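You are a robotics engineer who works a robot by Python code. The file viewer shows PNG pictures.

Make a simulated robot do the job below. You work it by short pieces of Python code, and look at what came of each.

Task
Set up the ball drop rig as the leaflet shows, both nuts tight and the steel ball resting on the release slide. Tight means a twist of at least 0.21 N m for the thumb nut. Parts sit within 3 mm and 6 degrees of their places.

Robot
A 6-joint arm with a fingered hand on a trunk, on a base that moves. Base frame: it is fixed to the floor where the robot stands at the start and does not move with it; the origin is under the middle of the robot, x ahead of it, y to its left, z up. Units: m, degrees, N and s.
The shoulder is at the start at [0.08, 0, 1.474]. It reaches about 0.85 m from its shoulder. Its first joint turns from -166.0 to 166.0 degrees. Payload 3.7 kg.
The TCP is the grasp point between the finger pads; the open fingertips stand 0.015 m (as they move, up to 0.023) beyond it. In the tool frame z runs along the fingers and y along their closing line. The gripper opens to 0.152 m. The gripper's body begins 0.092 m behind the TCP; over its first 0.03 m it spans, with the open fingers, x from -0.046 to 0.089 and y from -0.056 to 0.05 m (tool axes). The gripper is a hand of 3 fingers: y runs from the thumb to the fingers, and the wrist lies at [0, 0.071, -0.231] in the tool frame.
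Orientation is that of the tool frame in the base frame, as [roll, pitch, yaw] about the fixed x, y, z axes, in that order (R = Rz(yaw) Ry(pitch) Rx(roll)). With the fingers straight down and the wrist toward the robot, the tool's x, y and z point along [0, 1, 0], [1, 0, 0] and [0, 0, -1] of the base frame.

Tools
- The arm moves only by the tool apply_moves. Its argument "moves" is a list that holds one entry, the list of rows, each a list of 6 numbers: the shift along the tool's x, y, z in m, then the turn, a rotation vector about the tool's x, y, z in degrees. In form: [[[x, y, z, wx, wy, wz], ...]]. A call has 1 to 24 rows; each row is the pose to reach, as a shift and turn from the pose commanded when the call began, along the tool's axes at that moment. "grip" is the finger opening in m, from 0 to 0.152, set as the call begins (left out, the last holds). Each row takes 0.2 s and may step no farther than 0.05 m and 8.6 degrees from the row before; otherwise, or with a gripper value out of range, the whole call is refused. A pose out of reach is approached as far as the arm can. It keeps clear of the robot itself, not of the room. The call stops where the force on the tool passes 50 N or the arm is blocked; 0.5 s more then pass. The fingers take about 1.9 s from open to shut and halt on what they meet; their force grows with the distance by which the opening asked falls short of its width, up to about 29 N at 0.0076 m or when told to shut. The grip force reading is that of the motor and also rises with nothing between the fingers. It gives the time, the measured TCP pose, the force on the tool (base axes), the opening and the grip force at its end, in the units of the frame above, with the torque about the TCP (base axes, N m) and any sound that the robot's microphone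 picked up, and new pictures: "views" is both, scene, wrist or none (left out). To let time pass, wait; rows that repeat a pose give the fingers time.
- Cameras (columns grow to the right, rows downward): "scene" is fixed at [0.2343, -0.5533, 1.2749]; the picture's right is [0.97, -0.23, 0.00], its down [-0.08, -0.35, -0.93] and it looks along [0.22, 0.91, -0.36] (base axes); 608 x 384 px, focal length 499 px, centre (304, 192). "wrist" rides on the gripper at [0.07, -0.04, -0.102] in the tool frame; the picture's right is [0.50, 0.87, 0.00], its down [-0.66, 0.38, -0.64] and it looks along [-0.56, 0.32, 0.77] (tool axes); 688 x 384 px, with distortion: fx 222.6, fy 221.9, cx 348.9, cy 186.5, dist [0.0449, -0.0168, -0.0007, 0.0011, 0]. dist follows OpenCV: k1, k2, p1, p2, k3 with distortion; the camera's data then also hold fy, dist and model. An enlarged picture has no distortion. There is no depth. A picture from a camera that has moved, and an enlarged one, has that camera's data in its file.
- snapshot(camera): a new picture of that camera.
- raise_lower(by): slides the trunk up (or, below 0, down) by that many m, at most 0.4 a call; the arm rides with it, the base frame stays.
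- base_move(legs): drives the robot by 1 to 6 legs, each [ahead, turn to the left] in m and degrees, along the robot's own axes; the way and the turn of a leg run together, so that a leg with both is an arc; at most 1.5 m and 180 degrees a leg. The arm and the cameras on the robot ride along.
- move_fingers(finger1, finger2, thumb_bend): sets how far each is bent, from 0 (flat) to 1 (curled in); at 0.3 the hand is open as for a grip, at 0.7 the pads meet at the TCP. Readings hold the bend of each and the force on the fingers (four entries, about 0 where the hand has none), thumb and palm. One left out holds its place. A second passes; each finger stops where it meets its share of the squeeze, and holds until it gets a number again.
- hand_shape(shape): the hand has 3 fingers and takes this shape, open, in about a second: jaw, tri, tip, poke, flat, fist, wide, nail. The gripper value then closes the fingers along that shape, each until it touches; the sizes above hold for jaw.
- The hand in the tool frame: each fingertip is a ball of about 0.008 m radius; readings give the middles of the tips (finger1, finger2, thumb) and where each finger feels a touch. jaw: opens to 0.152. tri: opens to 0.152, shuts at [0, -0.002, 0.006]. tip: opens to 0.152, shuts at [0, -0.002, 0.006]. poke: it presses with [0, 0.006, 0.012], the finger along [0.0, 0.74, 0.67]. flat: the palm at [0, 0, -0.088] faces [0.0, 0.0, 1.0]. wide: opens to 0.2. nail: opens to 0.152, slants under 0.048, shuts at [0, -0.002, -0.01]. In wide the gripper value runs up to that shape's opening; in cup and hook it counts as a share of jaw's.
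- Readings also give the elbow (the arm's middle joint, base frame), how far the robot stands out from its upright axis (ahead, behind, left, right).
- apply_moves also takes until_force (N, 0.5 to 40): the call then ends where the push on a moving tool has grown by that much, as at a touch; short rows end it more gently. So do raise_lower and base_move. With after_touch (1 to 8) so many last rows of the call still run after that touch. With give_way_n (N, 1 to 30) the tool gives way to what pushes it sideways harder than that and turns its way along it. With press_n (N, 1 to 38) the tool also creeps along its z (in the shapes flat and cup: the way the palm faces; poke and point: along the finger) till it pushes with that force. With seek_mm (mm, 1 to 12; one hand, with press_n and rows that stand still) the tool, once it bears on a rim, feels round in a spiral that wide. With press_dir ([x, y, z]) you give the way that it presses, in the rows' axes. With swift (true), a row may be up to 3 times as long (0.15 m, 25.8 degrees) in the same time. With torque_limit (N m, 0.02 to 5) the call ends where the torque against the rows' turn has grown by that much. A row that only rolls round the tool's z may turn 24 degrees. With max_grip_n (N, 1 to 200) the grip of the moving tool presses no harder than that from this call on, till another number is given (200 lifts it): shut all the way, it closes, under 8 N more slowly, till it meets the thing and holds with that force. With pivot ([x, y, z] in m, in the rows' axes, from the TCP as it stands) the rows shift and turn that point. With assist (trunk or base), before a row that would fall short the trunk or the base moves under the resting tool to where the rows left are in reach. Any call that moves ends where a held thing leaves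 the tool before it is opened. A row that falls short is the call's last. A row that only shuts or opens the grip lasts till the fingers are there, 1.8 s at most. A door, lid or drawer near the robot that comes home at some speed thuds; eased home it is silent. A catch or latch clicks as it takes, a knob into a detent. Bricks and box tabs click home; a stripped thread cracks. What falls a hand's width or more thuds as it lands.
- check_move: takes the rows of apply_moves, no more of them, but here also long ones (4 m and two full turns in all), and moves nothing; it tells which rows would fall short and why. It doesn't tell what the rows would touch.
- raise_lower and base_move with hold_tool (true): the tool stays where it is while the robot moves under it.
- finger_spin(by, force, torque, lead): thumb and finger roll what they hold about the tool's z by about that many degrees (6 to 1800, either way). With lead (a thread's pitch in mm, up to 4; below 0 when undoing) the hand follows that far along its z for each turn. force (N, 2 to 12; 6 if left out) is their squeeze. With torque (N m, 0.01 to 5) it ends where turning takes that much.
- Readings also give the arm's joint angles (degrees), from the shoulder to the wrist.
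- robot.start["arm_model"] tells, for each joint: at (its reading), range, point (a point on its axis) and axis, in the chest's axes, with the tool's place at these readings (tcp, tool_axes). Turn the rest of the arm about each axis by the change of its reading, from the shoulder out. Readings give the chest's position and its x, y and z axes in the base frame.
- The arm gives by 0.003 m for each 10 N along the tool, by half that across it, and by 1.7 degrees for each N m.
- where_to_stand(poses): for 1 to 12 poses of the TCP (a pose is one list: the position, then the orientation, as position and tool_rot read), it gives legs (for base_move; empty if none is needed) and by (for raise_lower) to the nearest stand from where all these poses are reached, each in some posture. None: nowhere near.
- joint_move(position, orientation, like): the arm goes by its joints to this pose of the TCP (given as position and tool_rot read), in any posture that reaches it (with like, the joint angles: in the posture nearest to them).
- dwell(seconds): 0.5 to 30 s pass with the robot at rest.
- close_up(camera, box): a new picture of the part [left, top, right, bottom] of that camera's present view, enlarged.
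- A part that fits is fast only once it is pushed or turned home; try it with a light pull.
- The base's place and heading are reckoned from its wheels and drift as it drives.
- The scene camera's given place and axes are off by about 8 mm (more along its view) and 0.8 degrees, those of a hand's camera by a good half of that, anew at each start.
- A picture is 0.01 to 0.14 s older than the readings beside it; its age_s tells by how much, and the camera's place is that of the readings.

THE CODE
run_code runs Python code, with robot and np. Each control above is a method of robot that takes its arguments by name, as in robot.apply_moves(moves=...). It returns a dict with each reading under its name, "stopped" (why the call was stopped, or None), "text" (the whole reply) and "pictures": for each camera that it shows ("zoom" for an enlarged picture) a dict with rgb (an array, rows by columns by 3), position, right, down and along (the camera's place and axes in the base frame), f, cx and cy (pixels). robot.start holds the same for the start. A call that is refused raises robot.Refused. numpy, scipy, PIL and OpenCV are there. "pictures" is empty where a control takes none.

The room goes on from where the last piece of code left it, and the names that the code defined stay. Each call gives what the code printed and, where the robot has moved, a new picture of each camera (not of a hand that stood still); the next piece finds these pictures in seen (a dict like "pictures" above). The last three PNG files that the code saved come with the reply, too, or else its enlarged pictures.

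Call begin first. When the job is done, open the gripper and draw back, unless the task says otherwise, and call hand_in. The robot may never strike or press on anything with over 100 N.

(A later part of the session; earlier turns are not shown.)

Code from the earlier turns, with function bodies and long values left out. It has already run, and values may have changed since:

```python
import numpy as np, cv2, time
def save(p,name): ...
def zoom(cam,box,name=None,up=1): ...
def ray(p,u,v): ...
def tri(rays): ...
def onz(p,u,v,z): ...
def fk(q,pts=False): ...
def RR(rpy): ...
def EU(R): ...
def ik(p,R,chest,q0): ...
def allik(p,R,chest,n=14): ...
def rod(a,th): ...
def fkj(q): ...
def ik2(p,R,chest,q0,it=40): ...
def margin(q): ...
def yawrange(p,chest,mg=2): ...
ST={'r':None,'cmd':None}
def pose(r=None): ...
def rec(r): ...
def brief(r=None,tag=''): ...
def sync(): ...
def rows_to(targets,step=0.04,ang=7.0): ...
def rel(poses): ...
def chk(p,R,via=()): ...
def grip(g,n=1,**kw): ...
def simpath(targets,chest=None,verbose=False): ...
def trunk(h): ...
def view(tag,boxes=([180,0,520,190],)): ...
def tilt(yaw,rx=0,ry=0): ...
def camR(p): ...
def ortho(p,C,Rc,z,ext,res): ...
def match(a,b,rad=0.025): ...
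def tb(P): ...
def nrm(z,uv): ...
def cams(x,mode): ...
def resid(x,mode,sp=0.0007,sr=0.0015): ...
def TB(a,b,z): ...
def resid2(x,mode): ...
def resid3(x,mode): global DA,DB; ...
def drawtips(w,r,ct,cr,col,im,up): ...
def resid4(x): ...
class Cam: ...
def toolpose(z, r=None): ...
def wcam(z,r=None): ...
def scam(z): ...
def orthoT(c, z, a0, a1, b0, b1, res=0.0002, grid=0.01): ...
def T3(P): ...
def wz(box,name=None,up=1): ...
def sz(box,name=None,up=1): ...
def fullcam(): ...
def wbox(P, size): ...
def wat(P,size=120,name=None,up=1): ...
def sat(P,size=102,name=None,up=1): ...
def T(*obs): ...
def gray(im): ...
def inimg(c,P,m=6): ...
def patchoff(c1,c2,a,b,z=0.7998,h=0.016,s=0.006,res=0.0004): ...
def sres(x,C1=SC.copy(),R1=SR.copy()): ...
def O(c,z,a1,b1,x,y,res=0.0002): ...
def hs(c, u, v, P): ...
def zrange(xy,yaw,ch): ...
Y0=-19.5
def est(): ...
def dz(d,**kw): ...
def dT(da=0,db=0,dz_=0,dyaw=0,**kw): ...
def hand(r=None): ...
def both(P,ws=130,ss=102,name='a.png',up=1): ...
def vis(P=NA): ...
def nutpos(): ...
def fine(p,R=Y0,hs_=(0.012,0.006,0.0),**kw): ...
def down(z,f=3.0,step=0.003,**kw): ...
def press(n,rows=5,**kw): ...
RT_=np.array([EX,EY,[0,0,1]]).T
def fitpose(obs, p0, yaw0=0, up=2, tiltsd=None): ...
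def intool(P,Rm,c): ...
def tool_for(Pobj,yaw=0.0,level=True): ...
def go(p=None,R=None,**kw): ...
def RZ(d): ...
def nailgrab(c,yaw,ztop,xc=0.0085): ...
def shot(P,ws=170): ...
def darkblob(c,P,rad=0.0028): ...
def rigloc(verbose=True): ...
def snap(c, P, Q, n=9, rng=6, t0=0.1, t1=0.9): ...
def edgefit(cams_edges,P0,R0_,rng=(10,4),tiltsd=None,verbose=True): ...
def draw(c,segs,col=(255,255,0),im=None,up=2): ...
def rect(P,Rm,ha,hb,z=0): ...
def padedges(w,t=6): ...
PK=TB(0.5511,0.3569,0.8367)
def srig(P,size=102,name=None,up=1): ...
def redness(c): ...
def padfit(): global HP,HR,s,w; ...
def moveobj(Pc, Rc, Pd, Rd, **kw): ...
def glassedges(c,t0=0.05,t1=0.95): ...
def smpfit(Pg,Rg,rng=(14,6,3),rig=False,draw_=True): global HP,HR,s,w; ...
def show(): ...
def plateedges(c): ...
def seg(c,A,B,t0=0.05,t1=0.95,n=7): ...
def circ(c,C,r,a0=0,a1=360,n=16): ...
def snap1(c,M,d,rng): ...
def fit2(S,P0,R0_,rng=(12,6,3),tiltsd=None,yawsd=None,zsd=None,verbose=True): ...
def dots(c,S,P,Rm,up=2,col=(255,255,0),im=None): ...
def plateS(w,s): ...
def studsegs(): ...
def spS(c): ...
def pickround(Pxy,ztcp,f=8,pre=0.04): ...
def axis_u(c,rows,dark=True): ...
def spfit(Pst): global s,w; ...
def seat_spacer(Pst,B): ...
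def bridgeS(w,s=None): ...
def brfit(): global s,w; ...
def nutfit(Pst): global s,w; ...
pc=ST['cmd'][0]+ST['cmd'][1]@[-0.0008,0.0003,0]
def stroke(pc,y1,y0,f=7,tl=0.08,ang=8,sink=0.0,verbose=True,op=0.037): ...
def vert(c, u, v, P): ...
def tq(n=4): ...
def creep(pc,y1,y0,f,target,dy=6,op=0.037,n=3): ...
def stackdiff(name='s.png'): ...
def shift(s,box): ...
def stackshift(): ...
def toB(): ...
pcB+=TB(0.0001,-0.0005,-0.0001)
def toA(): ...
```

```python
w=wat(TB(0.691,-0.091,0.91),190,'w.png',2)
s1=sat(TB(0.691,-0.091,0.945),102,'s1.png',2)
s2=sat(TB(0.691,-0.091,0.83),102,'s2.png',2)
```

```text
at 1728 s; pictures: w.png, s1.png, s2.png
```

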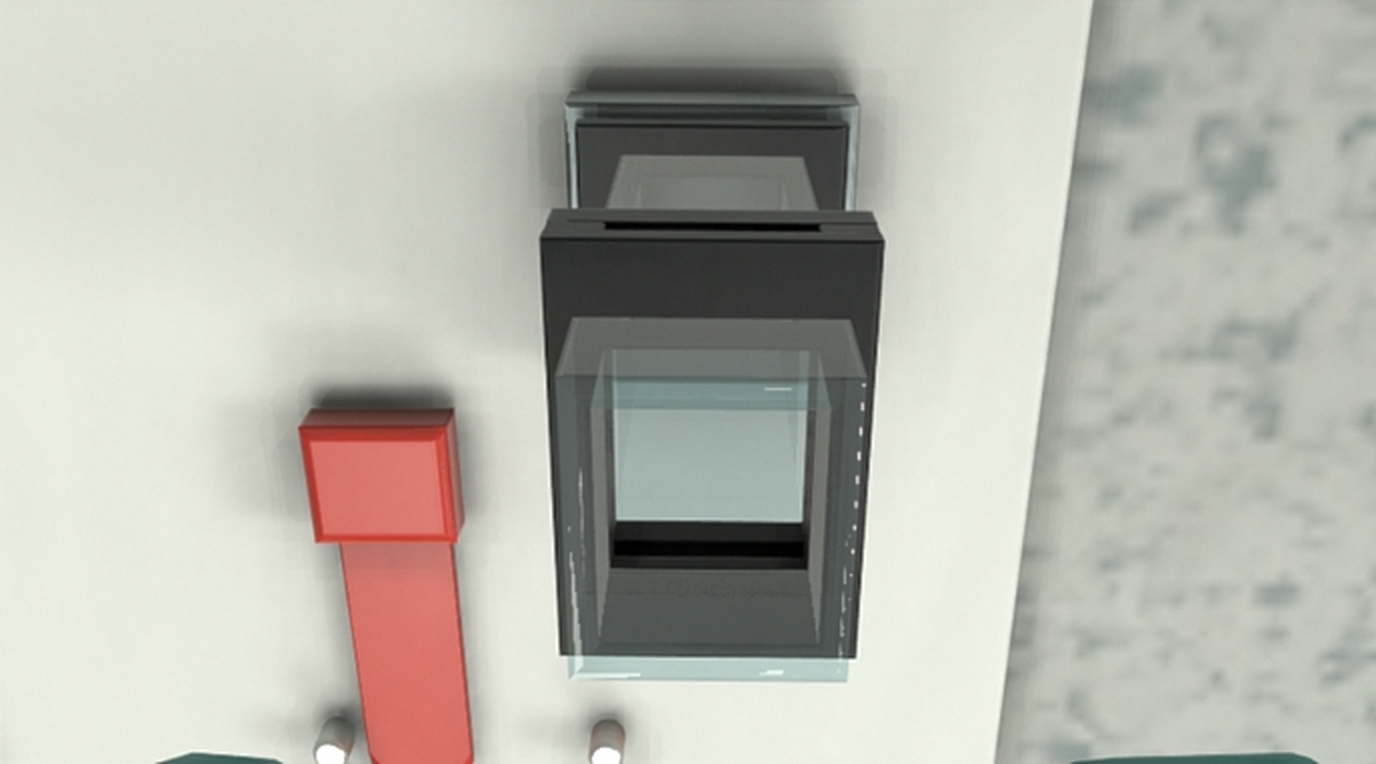

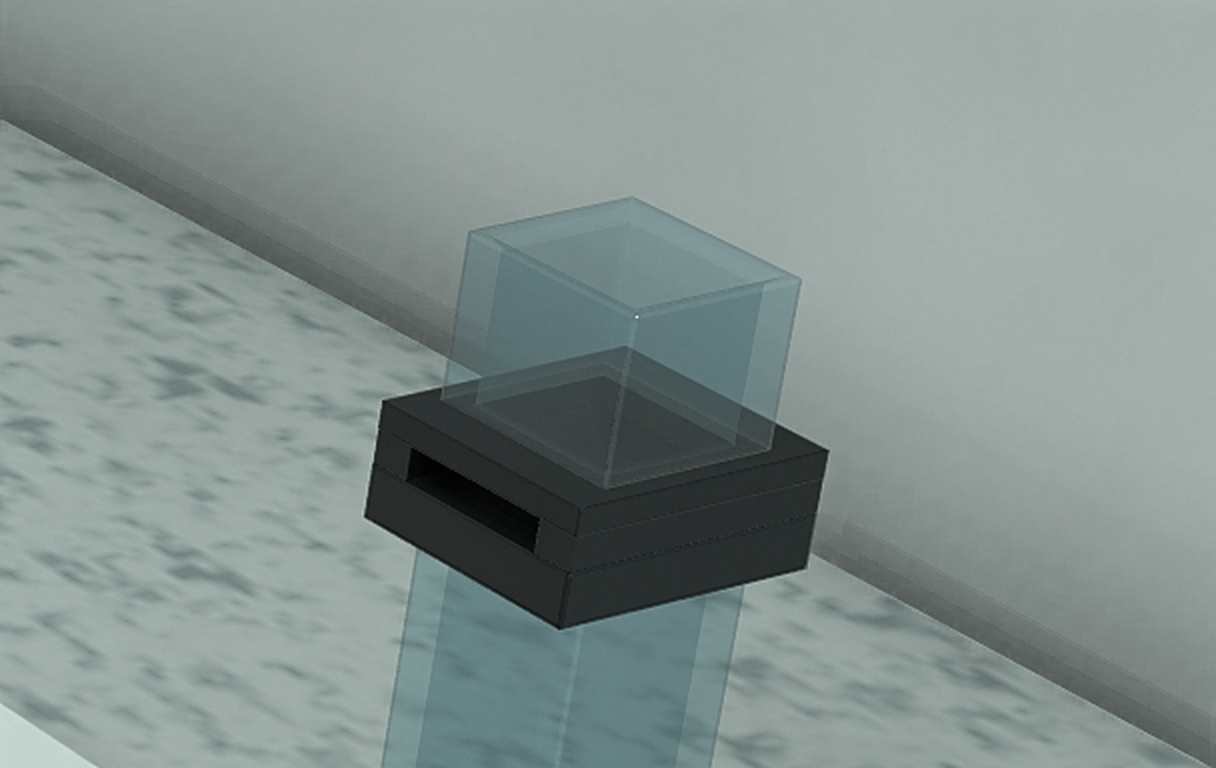

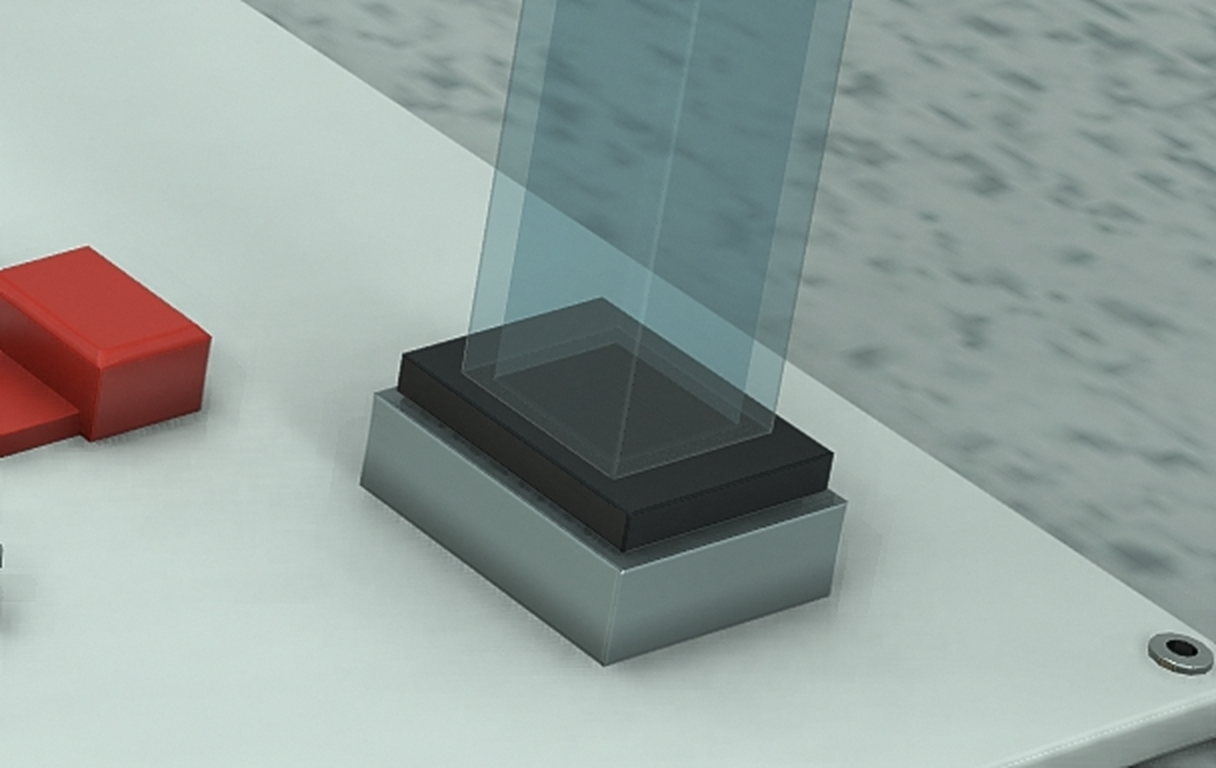

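```python
def TT(*o): return T(*[(c,u/2,v/2) for c,u,v in o])
pts={'col FR top':((w,884,240),(s1,829,451)),'col FL top':((w,541,238),(s1,626,346)),'col NL top':((w,560,655),(s1,383,401)),'col NR top':((w,856,657),(s1,580,507)),
'col FR bot':((w,874,212),(s1,807,568)),
'top FR':((w,867,378),(s1,801,280)),'top FL':((w,556,376),(s1,633,197)),'top NL':((w,568,679),(s1,469,232)),'top NR':((w,848,681),(s1,637,318)),
'flange FR':((w,848,127),(s2,834,454)),'flange FL':((w,577,125),(s2,602,297)),
'tubebase FR':((w,804,157),(s2,773,432)),
'holder FR':((w,859,106),(s2,847,501)),'handle FR':((w,454,426),(s2,211,337)),'handle FL':((w,299,427),(s2,89,246)),'handle NR':((w,458,543),(s2,99,365))}
for k,v in pts.items(): print(k,*TT(*v))
Pc=TB(*TT(*pts['col NR top'])[0])
for nm,(u,v) in dict(top=(580,507),l1=(577,536),l2=(570,572),bot=(561,629)).items(): print(nm,vert(s1,u/2,v/2,Pc))
Pf=s2.onz(626/2,513/2,0.8275); print(T3(Pf))
for nm,(u,v) in dict(top=(626,513),bot=(622,551)).items(): print(nm,vert(s2,u/2,v/2,Pf))
```

```text
col FR top [ 0.7108 -0.1096  0.9406] [0.62 0.62]
col FL top [ 0.7108 -0.0758  0.9406] [0.59 0.59]
col NL top [ 0.6689 -0.0757  0.9406] [0.36 0.36]
col NR top [ 0.6689 -0.1096  0.941 ] [0.57 0.57]
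col FR bot [ 0.7107 -0.1098  0.9241] [0.71 0.71]
top FR [ 0.7038 -0.1066  0.9644] [0.63 0.63]
top FL [ 0.7039 -0.0787  0.9644] [0.48 0.48]
top NL [ 0.6759 -0.0787  0.9645] [0.26 0.26]
top NR [ 0.6758 -0.1069  0.9644] [0.34 0.34]
flange FR [ 0.7077 -0.1135  0.8292] [0.66 0.66]
flange FL [ 0.7076 -0.072   0.8295] [0.83 0.83]
tubebase FR [ 0.7037 -0.1068  0.8296] [0.77 0.77]
holder FR [ 0.7096 -0.1154  0.8225] [0.77 0.77]
handle FR [ 0.6618 -0.0476  0.8201] [1.22 1.22]
handle FL [ 0.6618 -0.021   0.8201] [0.62 0.62]
handle NR [ 0.6421 -0.0469  0.8203] [0.79 0.79]
top (np.float64(0.9411), np.float64(0.5))
l1 (np.float64(0.9371), np.float64(0.3))
l2 (np.float64(0.9321), np.float64(0.4))
bot (np.float64(0.9241), np.float64(0.3))
[ 0.6738 -0.1105  0.8275]
top (np.float64(0.8275), np.float64(0.0))
bot (np.float64(0.8217), np.float64(0.3))
at 1728 s; pictures: none, as the robot has not moved
```

```python
TU=TB(0.6898,-0.0927,0.9408)
for ch in (1.32,1.30,1.28,1.26,1.24):
    print(ch,simpath([(ST['cmd'][0],Y0),(np.r_[TU[:2],1.0],Y0),(np.r_[TU[:2],0.935],Y0)],chest=[0,0,ch]),'|',simpath([(np.r_[TU[:2],1.0],Y0),(TB(0.65,0.1,1.05),Y0),(TB(0.6,0.3569,1.06),Y0),(np.r_[PK[:2],1.06],Y0),(np.r_[PK[:2],1.0],Y0)],chest=[0,0,ch]))
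```

```text
1.32 (-99, (array([0.695, 0.035, 0.935]), array([  3.,  67.,   0.,  20.,  39., -77., 101.])), array([  3.,  67.,   0.,  20.,  39., -77., 101.])) | (np.float64(11.6), (array([0.477, 0.451, 1.06 ]), array([-46.,  57.,   0.,  70.,  16., -89., 160.])), array([-46.,  52.,   0.,  67.,  16., -82., 158.]))
1.3 (np.float64(11.5), (array([0.695, 0.035, 0.935]), array([  3.,  71.,   0.,  14.,  40., -76.,  99.])), array([  3.,  71.,   0.,  14.,  40., -76.,  99.])) | (np.float64(10.9), (array([0.477, 0.451, 1.06 ]), array([-46.,  59.,   0.,  70.,  16., -91., 161.])), array([-46.,  53.,   0.,  68.,  16., -84., 159.]))
1.28 (np.float64(12.2), (array([0.67 , 0.032, 1.03 ]), array([   4.,   64.,    0.,   55.,   39., -103.,  121.])), array([  3.,  67.,   0.,  27.,  38., -83., 105.])) | (np.float64(10.4), (array([0.477, 0.451, 1.06 ]), array([-46.,  61.,   0.,  70.,  16., -94., 162.])), array([-46.,  55.,   0.,  69.,  16., -87., 160.]))
1.26 (np.float64(10.6), (array([0.67 , 0.032, 1.03 ]), array([   4.,   66.,    0.,   55.,   40., -104.,  122.])), array([  3.,  67.,   0.,  32.,  38., -86., 108.])) | (np.float64(9.8), (array([0.477, 0.451, 1.06 ]), array([-46.,  63.,   0.,  70.,  16., -95., 162.])), array([-46.,  57.,   0.,  70.,  16., -89., 160.]))
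1.24 (np.float64(9.1), (array([0.67 , 0.032, 1.03 ]), array([   4.,   68.,    0.,   55.,   40., -106.,  123.])), array([  3.,  68.,   0.,  35.,  38., -89., 111.])) | (np.float64(9.4), (array([0.477, 0.451, 1.06 ]), array([-46.,  66.,   0.,  69.,  16., -97., 163.])), array([-46.,  59.,   0.,  70.,  16., -91., 161.]))
at 1728 s; pictures: none, as the robot has not moved
```

```python
trunk(1.265)
grip(0.060,3)
fine(np.r_[TU[:2],0.985],Y0,hs_=(0.03,0.015,0.0))
r=down(0.962,f=2,step=0.004); hand()
w,s=both(TU,200,130)
```

```text
trunk [0.0003, 0.0002, 1.2636] None moved [ 0.0028 -0.      0.0028]
  fine off [ 0.1  0.2 -0.1] [ 0.18 -0.11  0.31]
  T [ 0.6897 -0.0926  0.9629] rot [179.7, -0.1, -19.7] F [0.4, 0.1, -0.9] Tq [-0.02, 0.01, 0.03] op 0.0597 gf 0.2 ff [0.0, 0.1, 0.1, 0.0, 0.1, 0.0] r [37.6, 38.4, 38.0] z [6.6, 6.1, 5.7] touch None stop: None []
at 1735 s; pictures: scene, wrist, a.png
```

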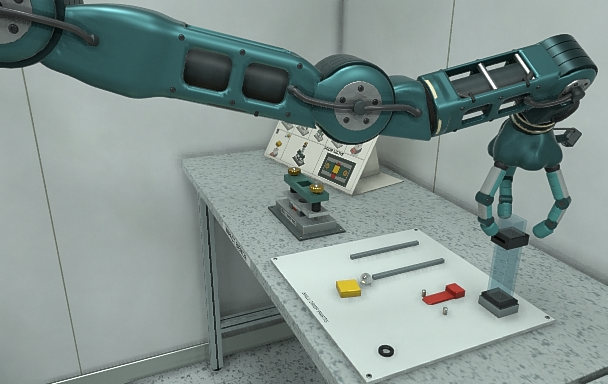

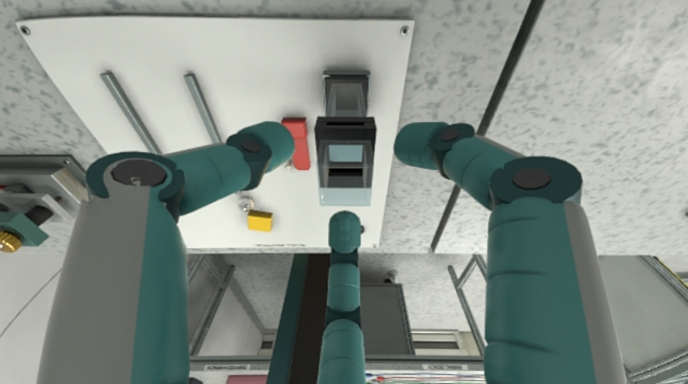

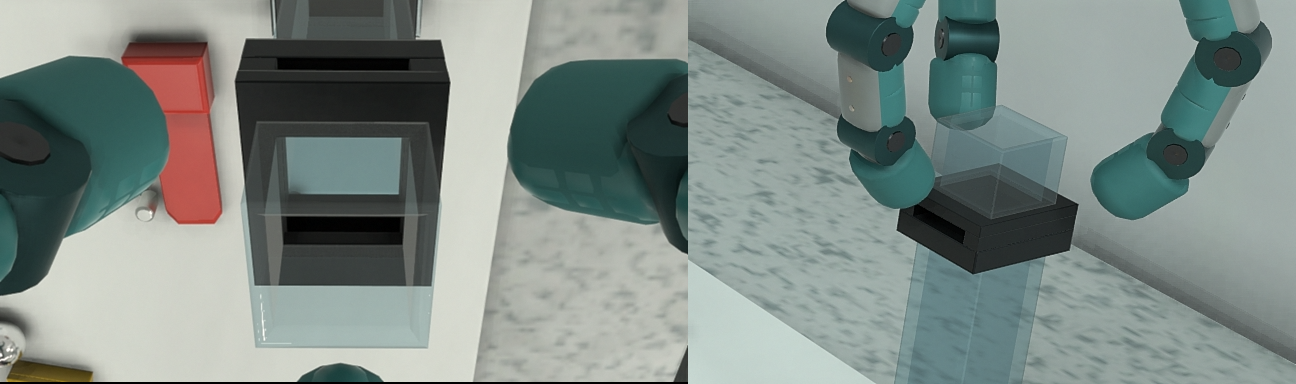

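```python
def tubeS(w,s=None,foot=False):
    S=[]
    if w is not None:
        S+=seg(w,(21,-17,0),(21,17,0),0.1,0.9,7)+seg(w,(21,-17,-16.8),(21,17,-16.8),0.1,0.9,7)
        for j in(-1,1): S+=seg(w,(21,17*j,0),(21,17*j,-16.8),0.2,0.8,3)+seg(w,(21,17*j,0),(-21,17*j,0),0.03,0.15,3)
        S+=seg(w,(-14,-14,23.6),(-14,14,23.6),0.1,0.9,5)
    return S
w=wat(TU,200)
S_=tubeS(w)
P,Rm=fit2(S_,TU,RT_,rng=(12,6,3),tiltsd=0.1,zsd=0.0003)
save(dots(w,S_,P,Rm,up=2),'w.png')
print(intool(P,Rm,w)[0], T3(w.tp))
```

```text
fit [ 0.6907 -0.0925  0.9428] rot [ 0.05  0.42 -0.07] n 31 res med/max 0.11 0.68
[ 0.0012 -0.0004  0.0204] [ 0.6895 -0.0921  0.9632]
at 1735 s; pictures: w.png
```

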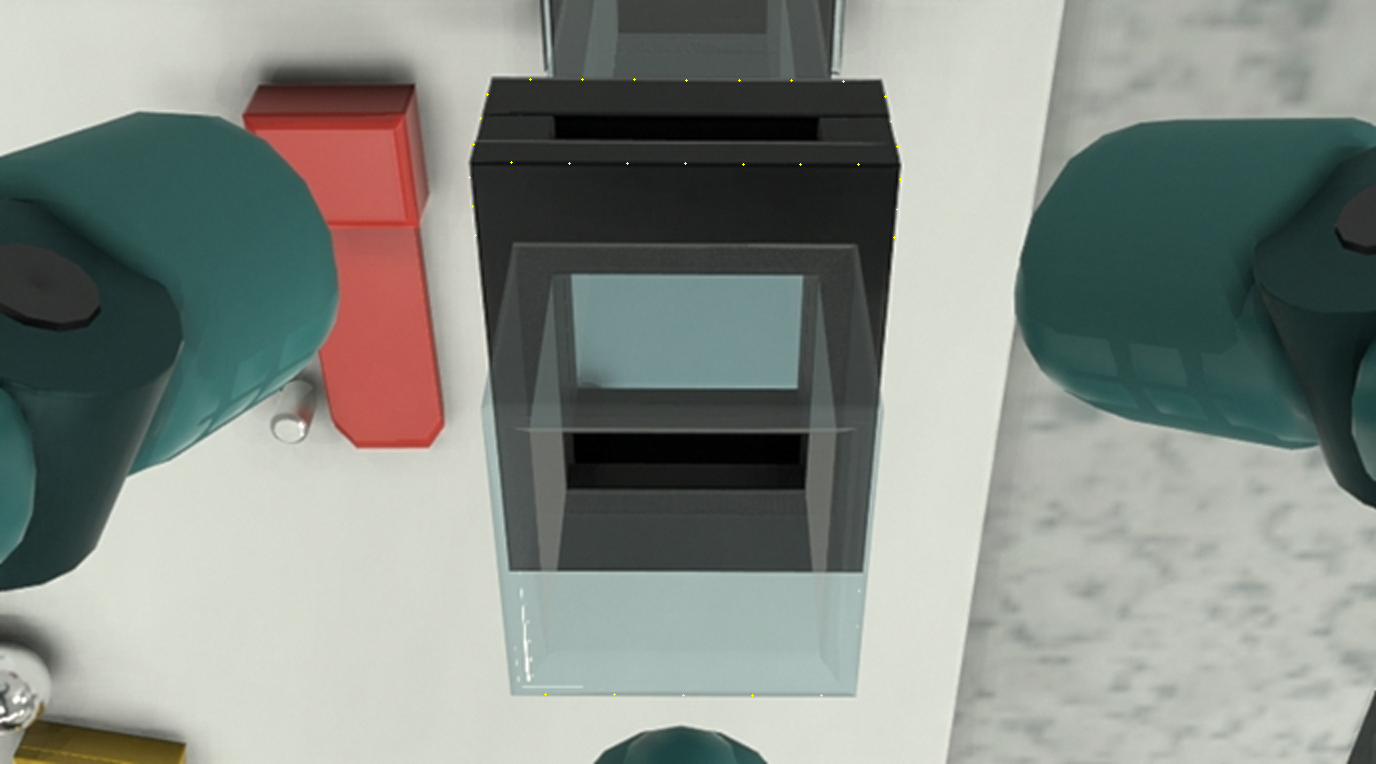

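```python
dT(0.0004,-0.0003,0)
r=down(0.9395,f=2,step=0.004); hand(); assert not r['stopped']
r=grip(0.0,3,max_grip_n=5); r=rec(robot.dwell(seconds=1)); hand()
r=grip(0.0,4,max_grip_n=14); r=rec(robot.dwell(seconds=1)); hand()
w,s=both(TU,200,130)
```

```text
T [ 0.689  -0.0931  0.9396] rot [179.7, -0.1, -19.7] F [0.4, 0.2, -0.4] Tq [0.0, -0.02, -0.01] op 0.0597 gf 0.1 ff [0.0, 0.0, 0.0, 0.0, 0.0, 0.1] r [37.6, 38.4, 38.0] z [6.6, 6.1, 5.7] touch None stop: None []
  T [ 0.6888 -0.0931  0.9394] rot [179.7, -0.1, -19.7] F [-0.08, -0.04, 0.0] Tq [-0.01, -0.01, -0.01] op 0.0372 gf 5.1 ff [4.5, 3.6, 0.0, 0.1, 4.9, 0.1] r [27.9, 25.3, 25.2] z [5.3, 6.0, 6.3] touch [[0.0205, 0.0087, 0.006], [-0.0168, 0.0102, 0.0064], [0.0032, -0.0199, 0.0064]] stop: None []
  T [ 0.6888 -0.0931  0.9392] rot [179.7, -0.1, -19.7] F [0.19, 0.46, -0.06] Tq [0.02, 0.01, -0.02] op 0.0361 gf 13.7 ff [12.7, 10.4, 0.0, 0.1, 13.2, 0.0] r [27.6, 23.9, 25.2] z [5.0, 5.0, 6.3] touch [[0.0214, 0.0094, 0.0056], [-0.0158, 0.0088, 0.0068], [0.0032, -0.0197, 0.0059]] stop: None []
at 1742 s; pictures: scene, wrist, a.png
```

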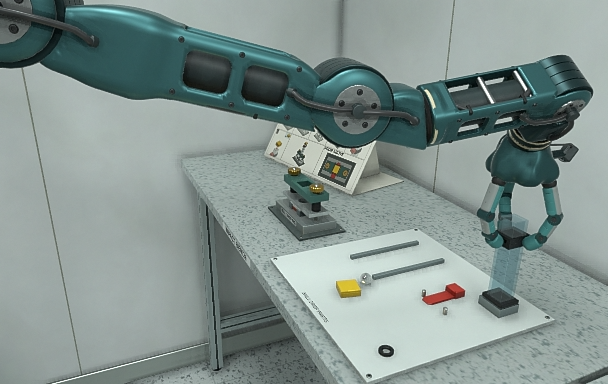

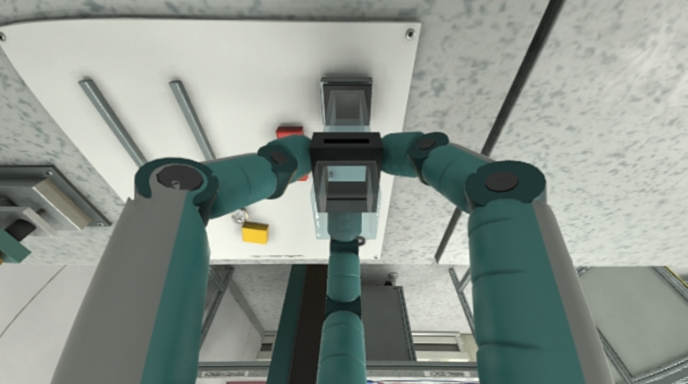

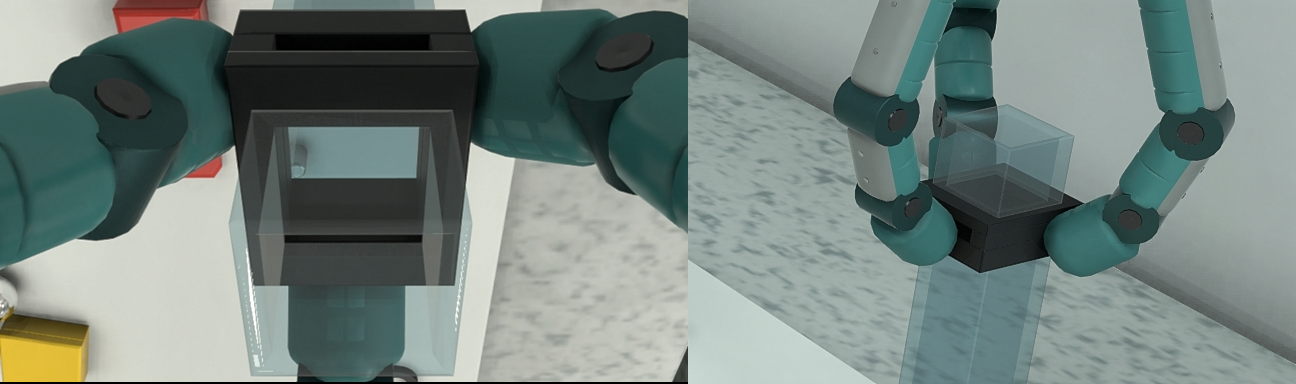

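```python
r=dz(0.006,step=0.002,until_force=6); hand()
r=dz(0.024,step=0.003,until_force=6); hand()
r=rec(robot.dwell(seconds=1)); hand()
w=wat(TU+[0,0,-0.02],200,'w.png',2)
s2=sat(TB(0.691,-0.091,0.85),102,'s2.png',2)
s1=sat(TB(0.691,-0.091,0.97),102,'s1.png',1)
```

```text
T [ 0.6897 -0.0941  0.946 ] rot [179.8, -0.1, -19.7] F [-0.1, -0.1, -0.3] Tq [0.03, -0.01, 0.02] op 0.0355 gf 13.9 ff [12.5, 9.7, 0.0, 0.1, 13.0, 0.0] r [27.6, 23.9, 25.2] z [5.0, 5.0, 6.3] touch [[0.0217, 0.0096, 0.0054], [-0.0161, 0.0091, 0.0058], [0.0034, -0.0199, 0.0055]] stop: None []
  T [ 0.6888 -0.093   0.9699] rot [179.7, -0.1, -19.7] F [0.6, -0.3, 0.3] Tq [-0.02, 0.03, 0.02] op 0.0354 gf 13.7 ff [13.0, 8.9, 0.1, 0.0, 13.4, 0.0] r [27.6, 23.9, 25.2] z [5.0, 5.0, 6.3] touch [[0.0213, 0.0079, 0.005], [-0.0155, 0.0082, 0.0052], [0.0028, -0.0206, 0.0054]] stop: None []
  T [ 0.6885 -0.0929  0.9695] rot [179.7, -0.1, -19.7] F [0.28, 0.08, -0.81] Tq [0.02, 0.01, -0.01] op 0.0355 gf 13.8 ff [13.3, 8.6, 0.0, 0.1, 13.7, 0.1] r [27.6, 23.9, 25.2] z [5.0, 5.0, 6.3] touch [[0.0212, 0.0086, 0.0056], [-0.0158, 0.0095, 0.0061], [0.0032, -0.0204, 0.0054]] stop: None []
at 1746 s; pictures: scene, wrist, w.png, s2.png, s1.png
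```

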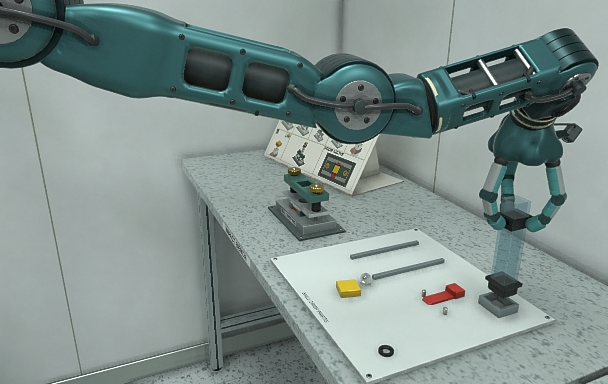

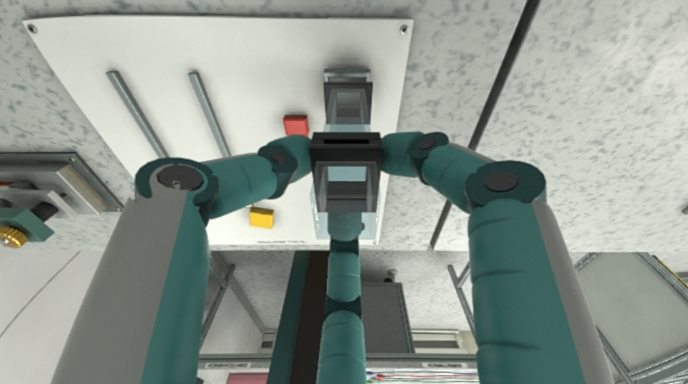

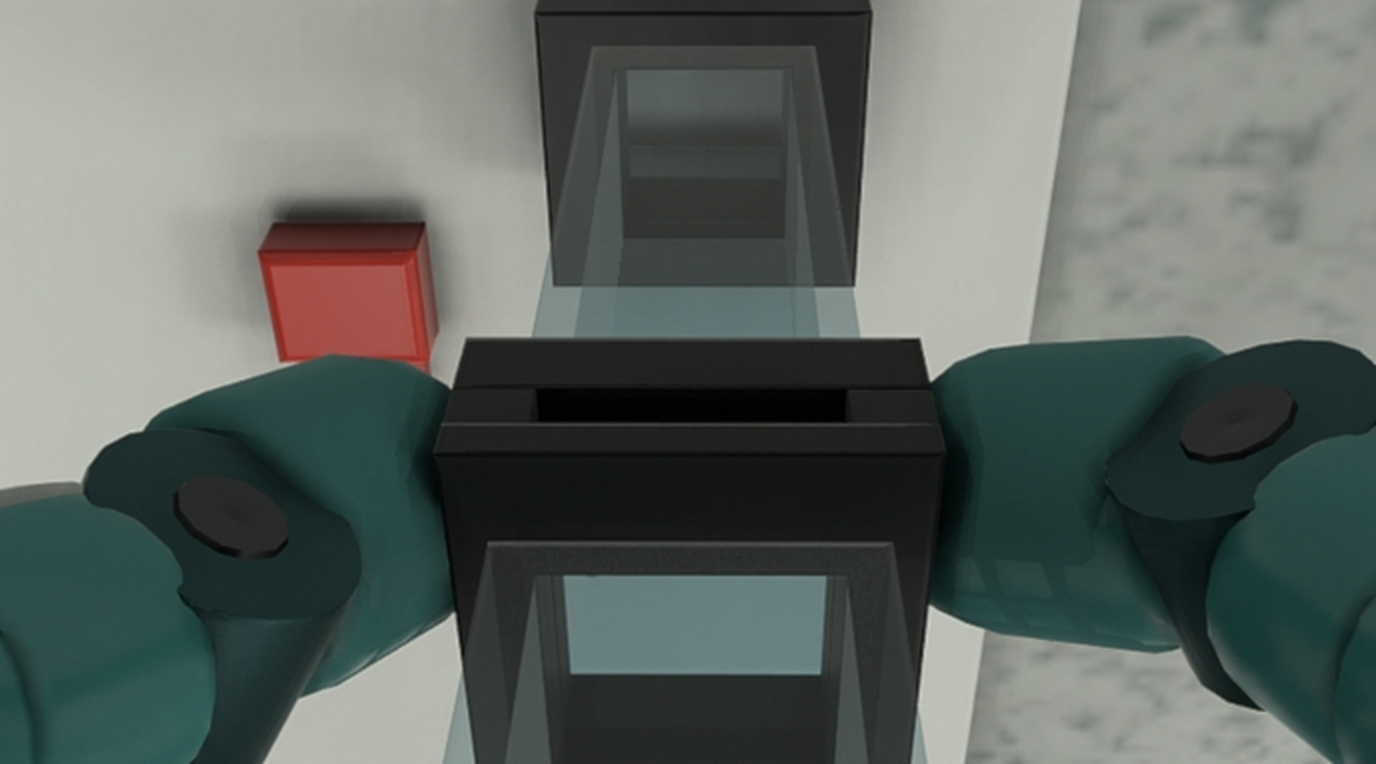

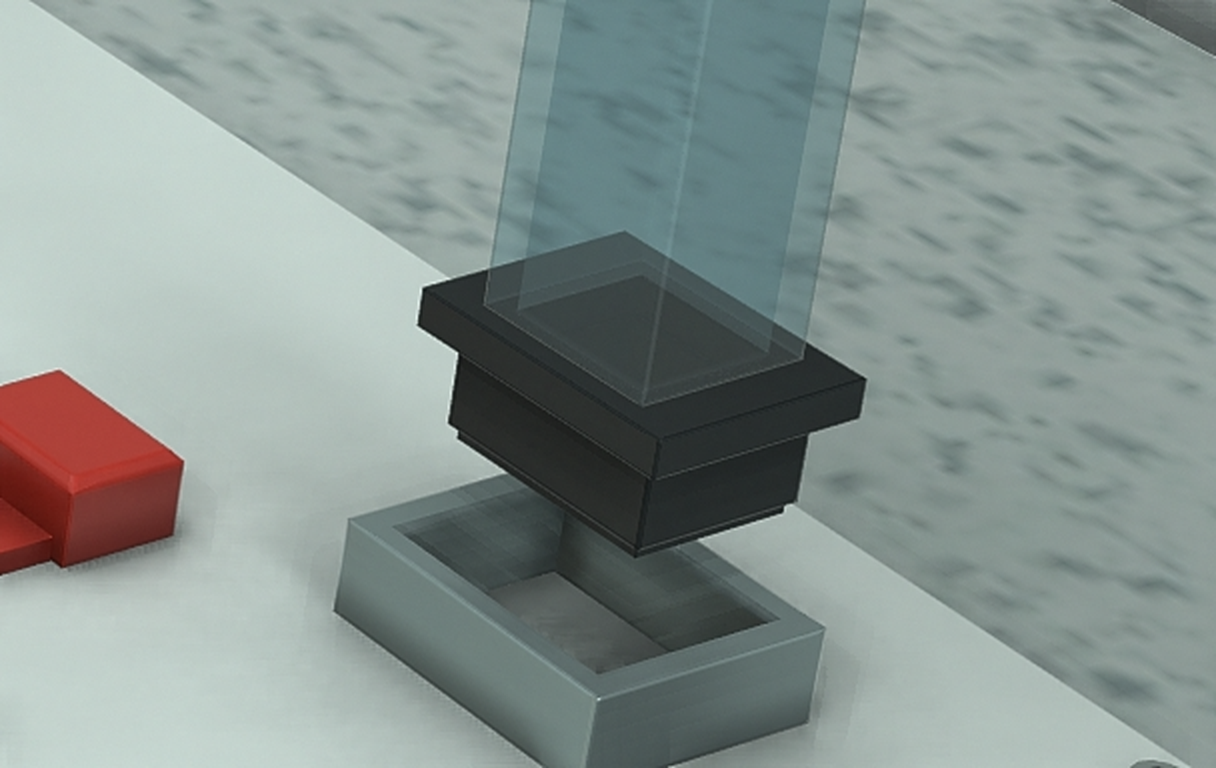

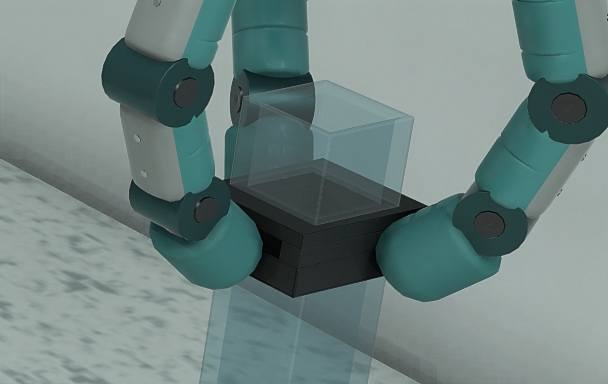

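```python
def tubeS(w,s=None,s1=None):
    S=[]
    if w is not None:
        S+=seg(w,(21,-17,0),(21,17,0),0.1,0.9,5)+seg(w,(21,-17,-16.8),(21,17,-16.8),0.1,0.9,7)
        for j in(-1,1): S+=seg(w,(21,17*j,0),(21,17*j,-16.8),0.6,0.9,2)+seg(w,(18,21*j,-111.5),(-18,21*j,-111.5),0.1,0.8,6)
        S+=seg(w,(18,-21,-117.4),(18,21,-117.4),0.1,0.9,7)
    if s is not None:
        S+=seg(s,(-18,21,-117.4),(-18,-21,-117.4),0.02,0.1,2)+seg(s,(-18,21,-111.5),(-18,21,-117.4),0.2,0.8,3)+seg(s,(18,-21,-111.5),(18,-21,-117.4),0.2,0.8,3)
        S+=seg(s,(-18,21,-111.5),(18,21,-111.5),0.05,0.25,3)+seg(s,(18,-21,-111.5),(18,21,-111.5),0.05,0.2,3)+seg(s,(18,-21,-117.4),(-18,-21,-117.4),0.03,0.18,2)
        S+=seg(s,(-14,14,-111.5),(-14,14,-17),0.1,0.35,4)+seg(s,(14,-14,-111.5),(14,-14,-17),0.1,0.35,4)
    if s1 is not None:
        S+=seg(s1,(-14,14,-111.5),(-14,14,-17),0.8,0.9,2)+seg(s1,(14,-14,-111.5),(14,-14,-17),0.8,0.9,2)+seg(s1,(14,-14,23.6),(14,-14,0),0.1,0.6,4)+seg(s1,(14,-14,23.6),(14,14,23.6),0.1,0.6,3)
    return S
w=wat(TU+[0,0,-0.035],200)
S_=tubeS(w,s2,s1)
P,Rm=fit2(S_,TU+TB(0.002,0,0.030),RT_,rng=(24,12,6,3))
a_=dots(w,S_,P,Rm,up=2); save(a_,'w.png'); save(dots(s2,S_,P,Rm,up=2),'s2.png')
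HP,HR=intool(P,Rm,w); print(HP, T3(P+Rm@[0,0,-0.1174]))
for nm,(u,v),X in [('sp',(638,548),(-14,-17)),('sp',(449,425),(-14,17)),('sp',(798,501),(14,-17)),('lead',(637,558),(-13,-16)),('lead',(783,512),(13,-16)),('lead',(457,438),(-13,16))]:
    Q=P+Rm@np.r_[X,-125]/1000; z,e=vert(s2,u/2,v/2,Q); print(nm,(z-P[2])*1000,e)
```

```text
fit [ 0.6904 -0.0928  0.9718] rot [-0.69  0.19  0.5 ] n 69 res med/max 0.09 0.46
[ 0.0019 -0.0003 -0.0012] [ 0.69   -0.0942  0.8544]
sp -130.4191196649075 0.1
sp -131.4191196649075 0.5
sp -130.71911966490757 0.0
lead -132.81911966490756 0.3
lead -132.81911966490756 0.1
lead -133.11911966490752 0.3
at 1746 s; pictures: w.png, s2.png
```

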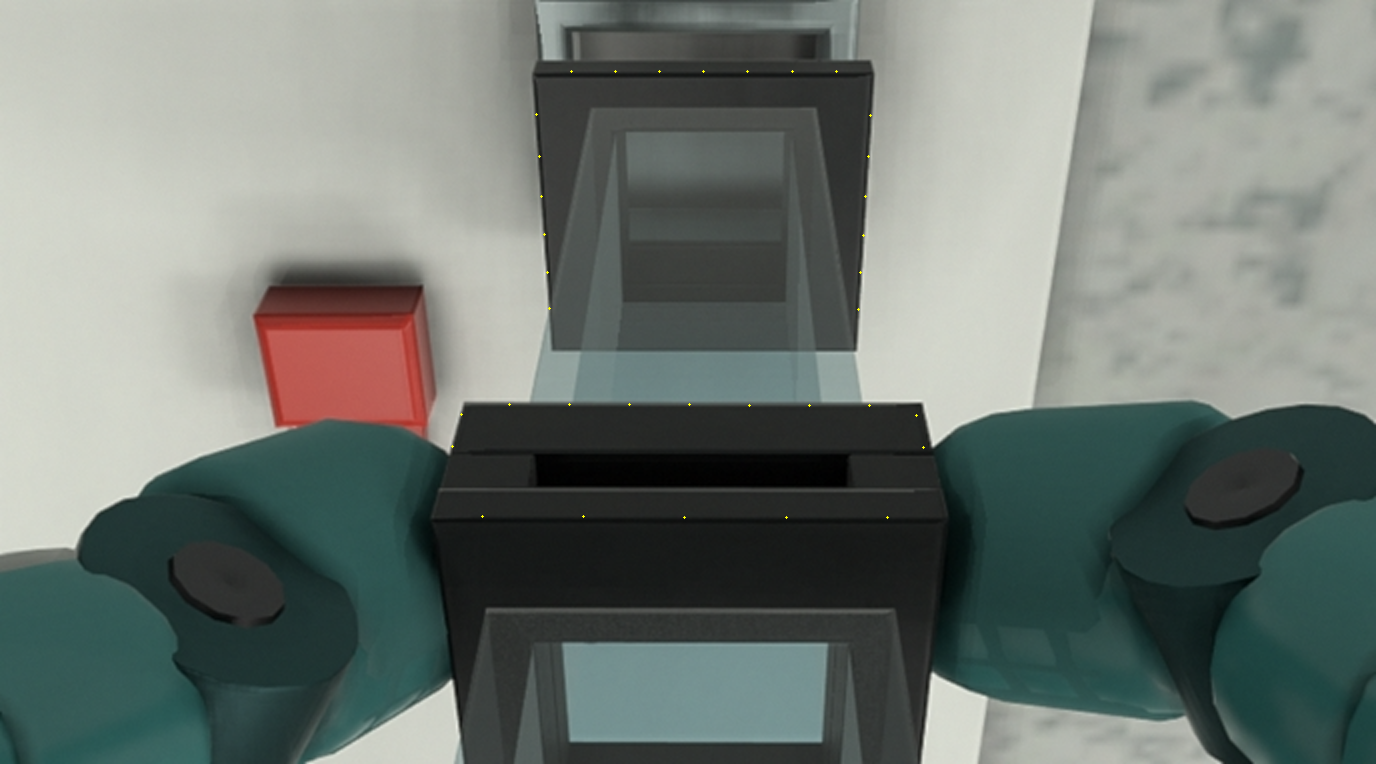

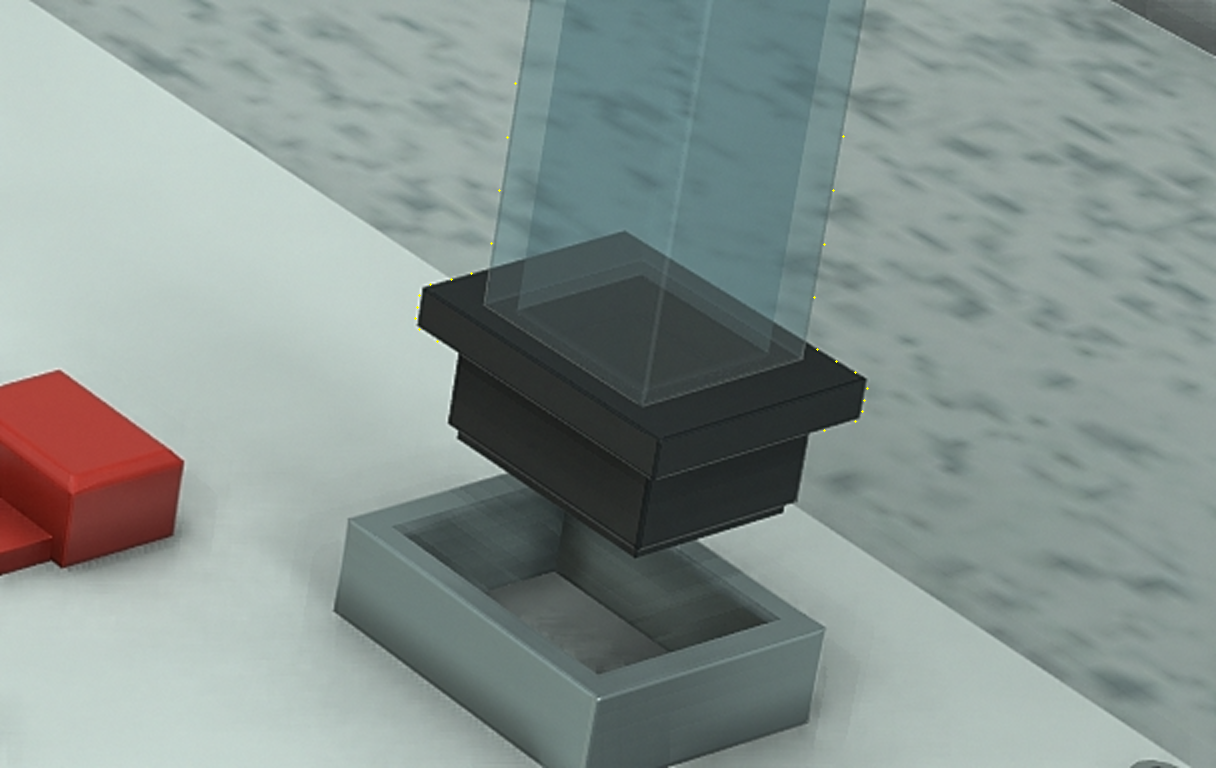

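```python
go(TB(0.68,-0.08,1.03),Y0,step=0.012)
go(TB(0.62,0.1,1.06),Y0,step=0.02); hand()
go(TB(0.5511,0.27,1.062),Y0,step=0.02)
HB=TB(0.5517,0.3561,0.8885)   # bridge hole, top centre
pt,Rt=tool_for(HB+[0,0,0.133+0.038])
go(pt,Rt,step=0.012)
pt,Rt=tool_for(HB+[0,0,0.133+0.014])
go(pt,Rt,step=0.006,hold=2); hand()
w=wat(HB+[0,0,0.025],130,'w.png',2)
s=srig(HB+[0,0,0.015],70,'s.png',2)
```

```text
T [0.6197 0.1015 1.06  ] rot [179.6, 0.3, -19.7] F [-0.4, 0.4, -0.9] Tq [-0.02, -0.02, 0.0] op 0.0356 gf 14.1 ff [13.6, 6.7, 0.0, 0.0, 14.1, 0.0] r [26.4, 23.6, 25.2] z [5.0, 5.8, 6.3] touch [[0.0207, 0.0092, 0.0047], [-0.0165, 0.0096, 0.0079], [0.0026, -0.0202, 0.0059]] stop: None []
  T [0.5504 0.3576 1.0319] rot [-179.9, -0.2, -20.2] F [-0.05, 0.41, -0.88] Tq [0.01, 0.03, 0.01] op 0.0356 gf 14.0 ff [13.8, 6.7, 0.1, 0.0, 14.3, 0.1] r [26.3, 23.6, 25.2] z [4.5, 5.8, 6.3] touch [[0.0211, 0.0086, 0.0041], [-0.0163, 0.0087, 0.007], [0.003, -0.0197, 0.0057]] stop: None []
at 1757 s; pictures: scene, wrist, w.png, s.png
```

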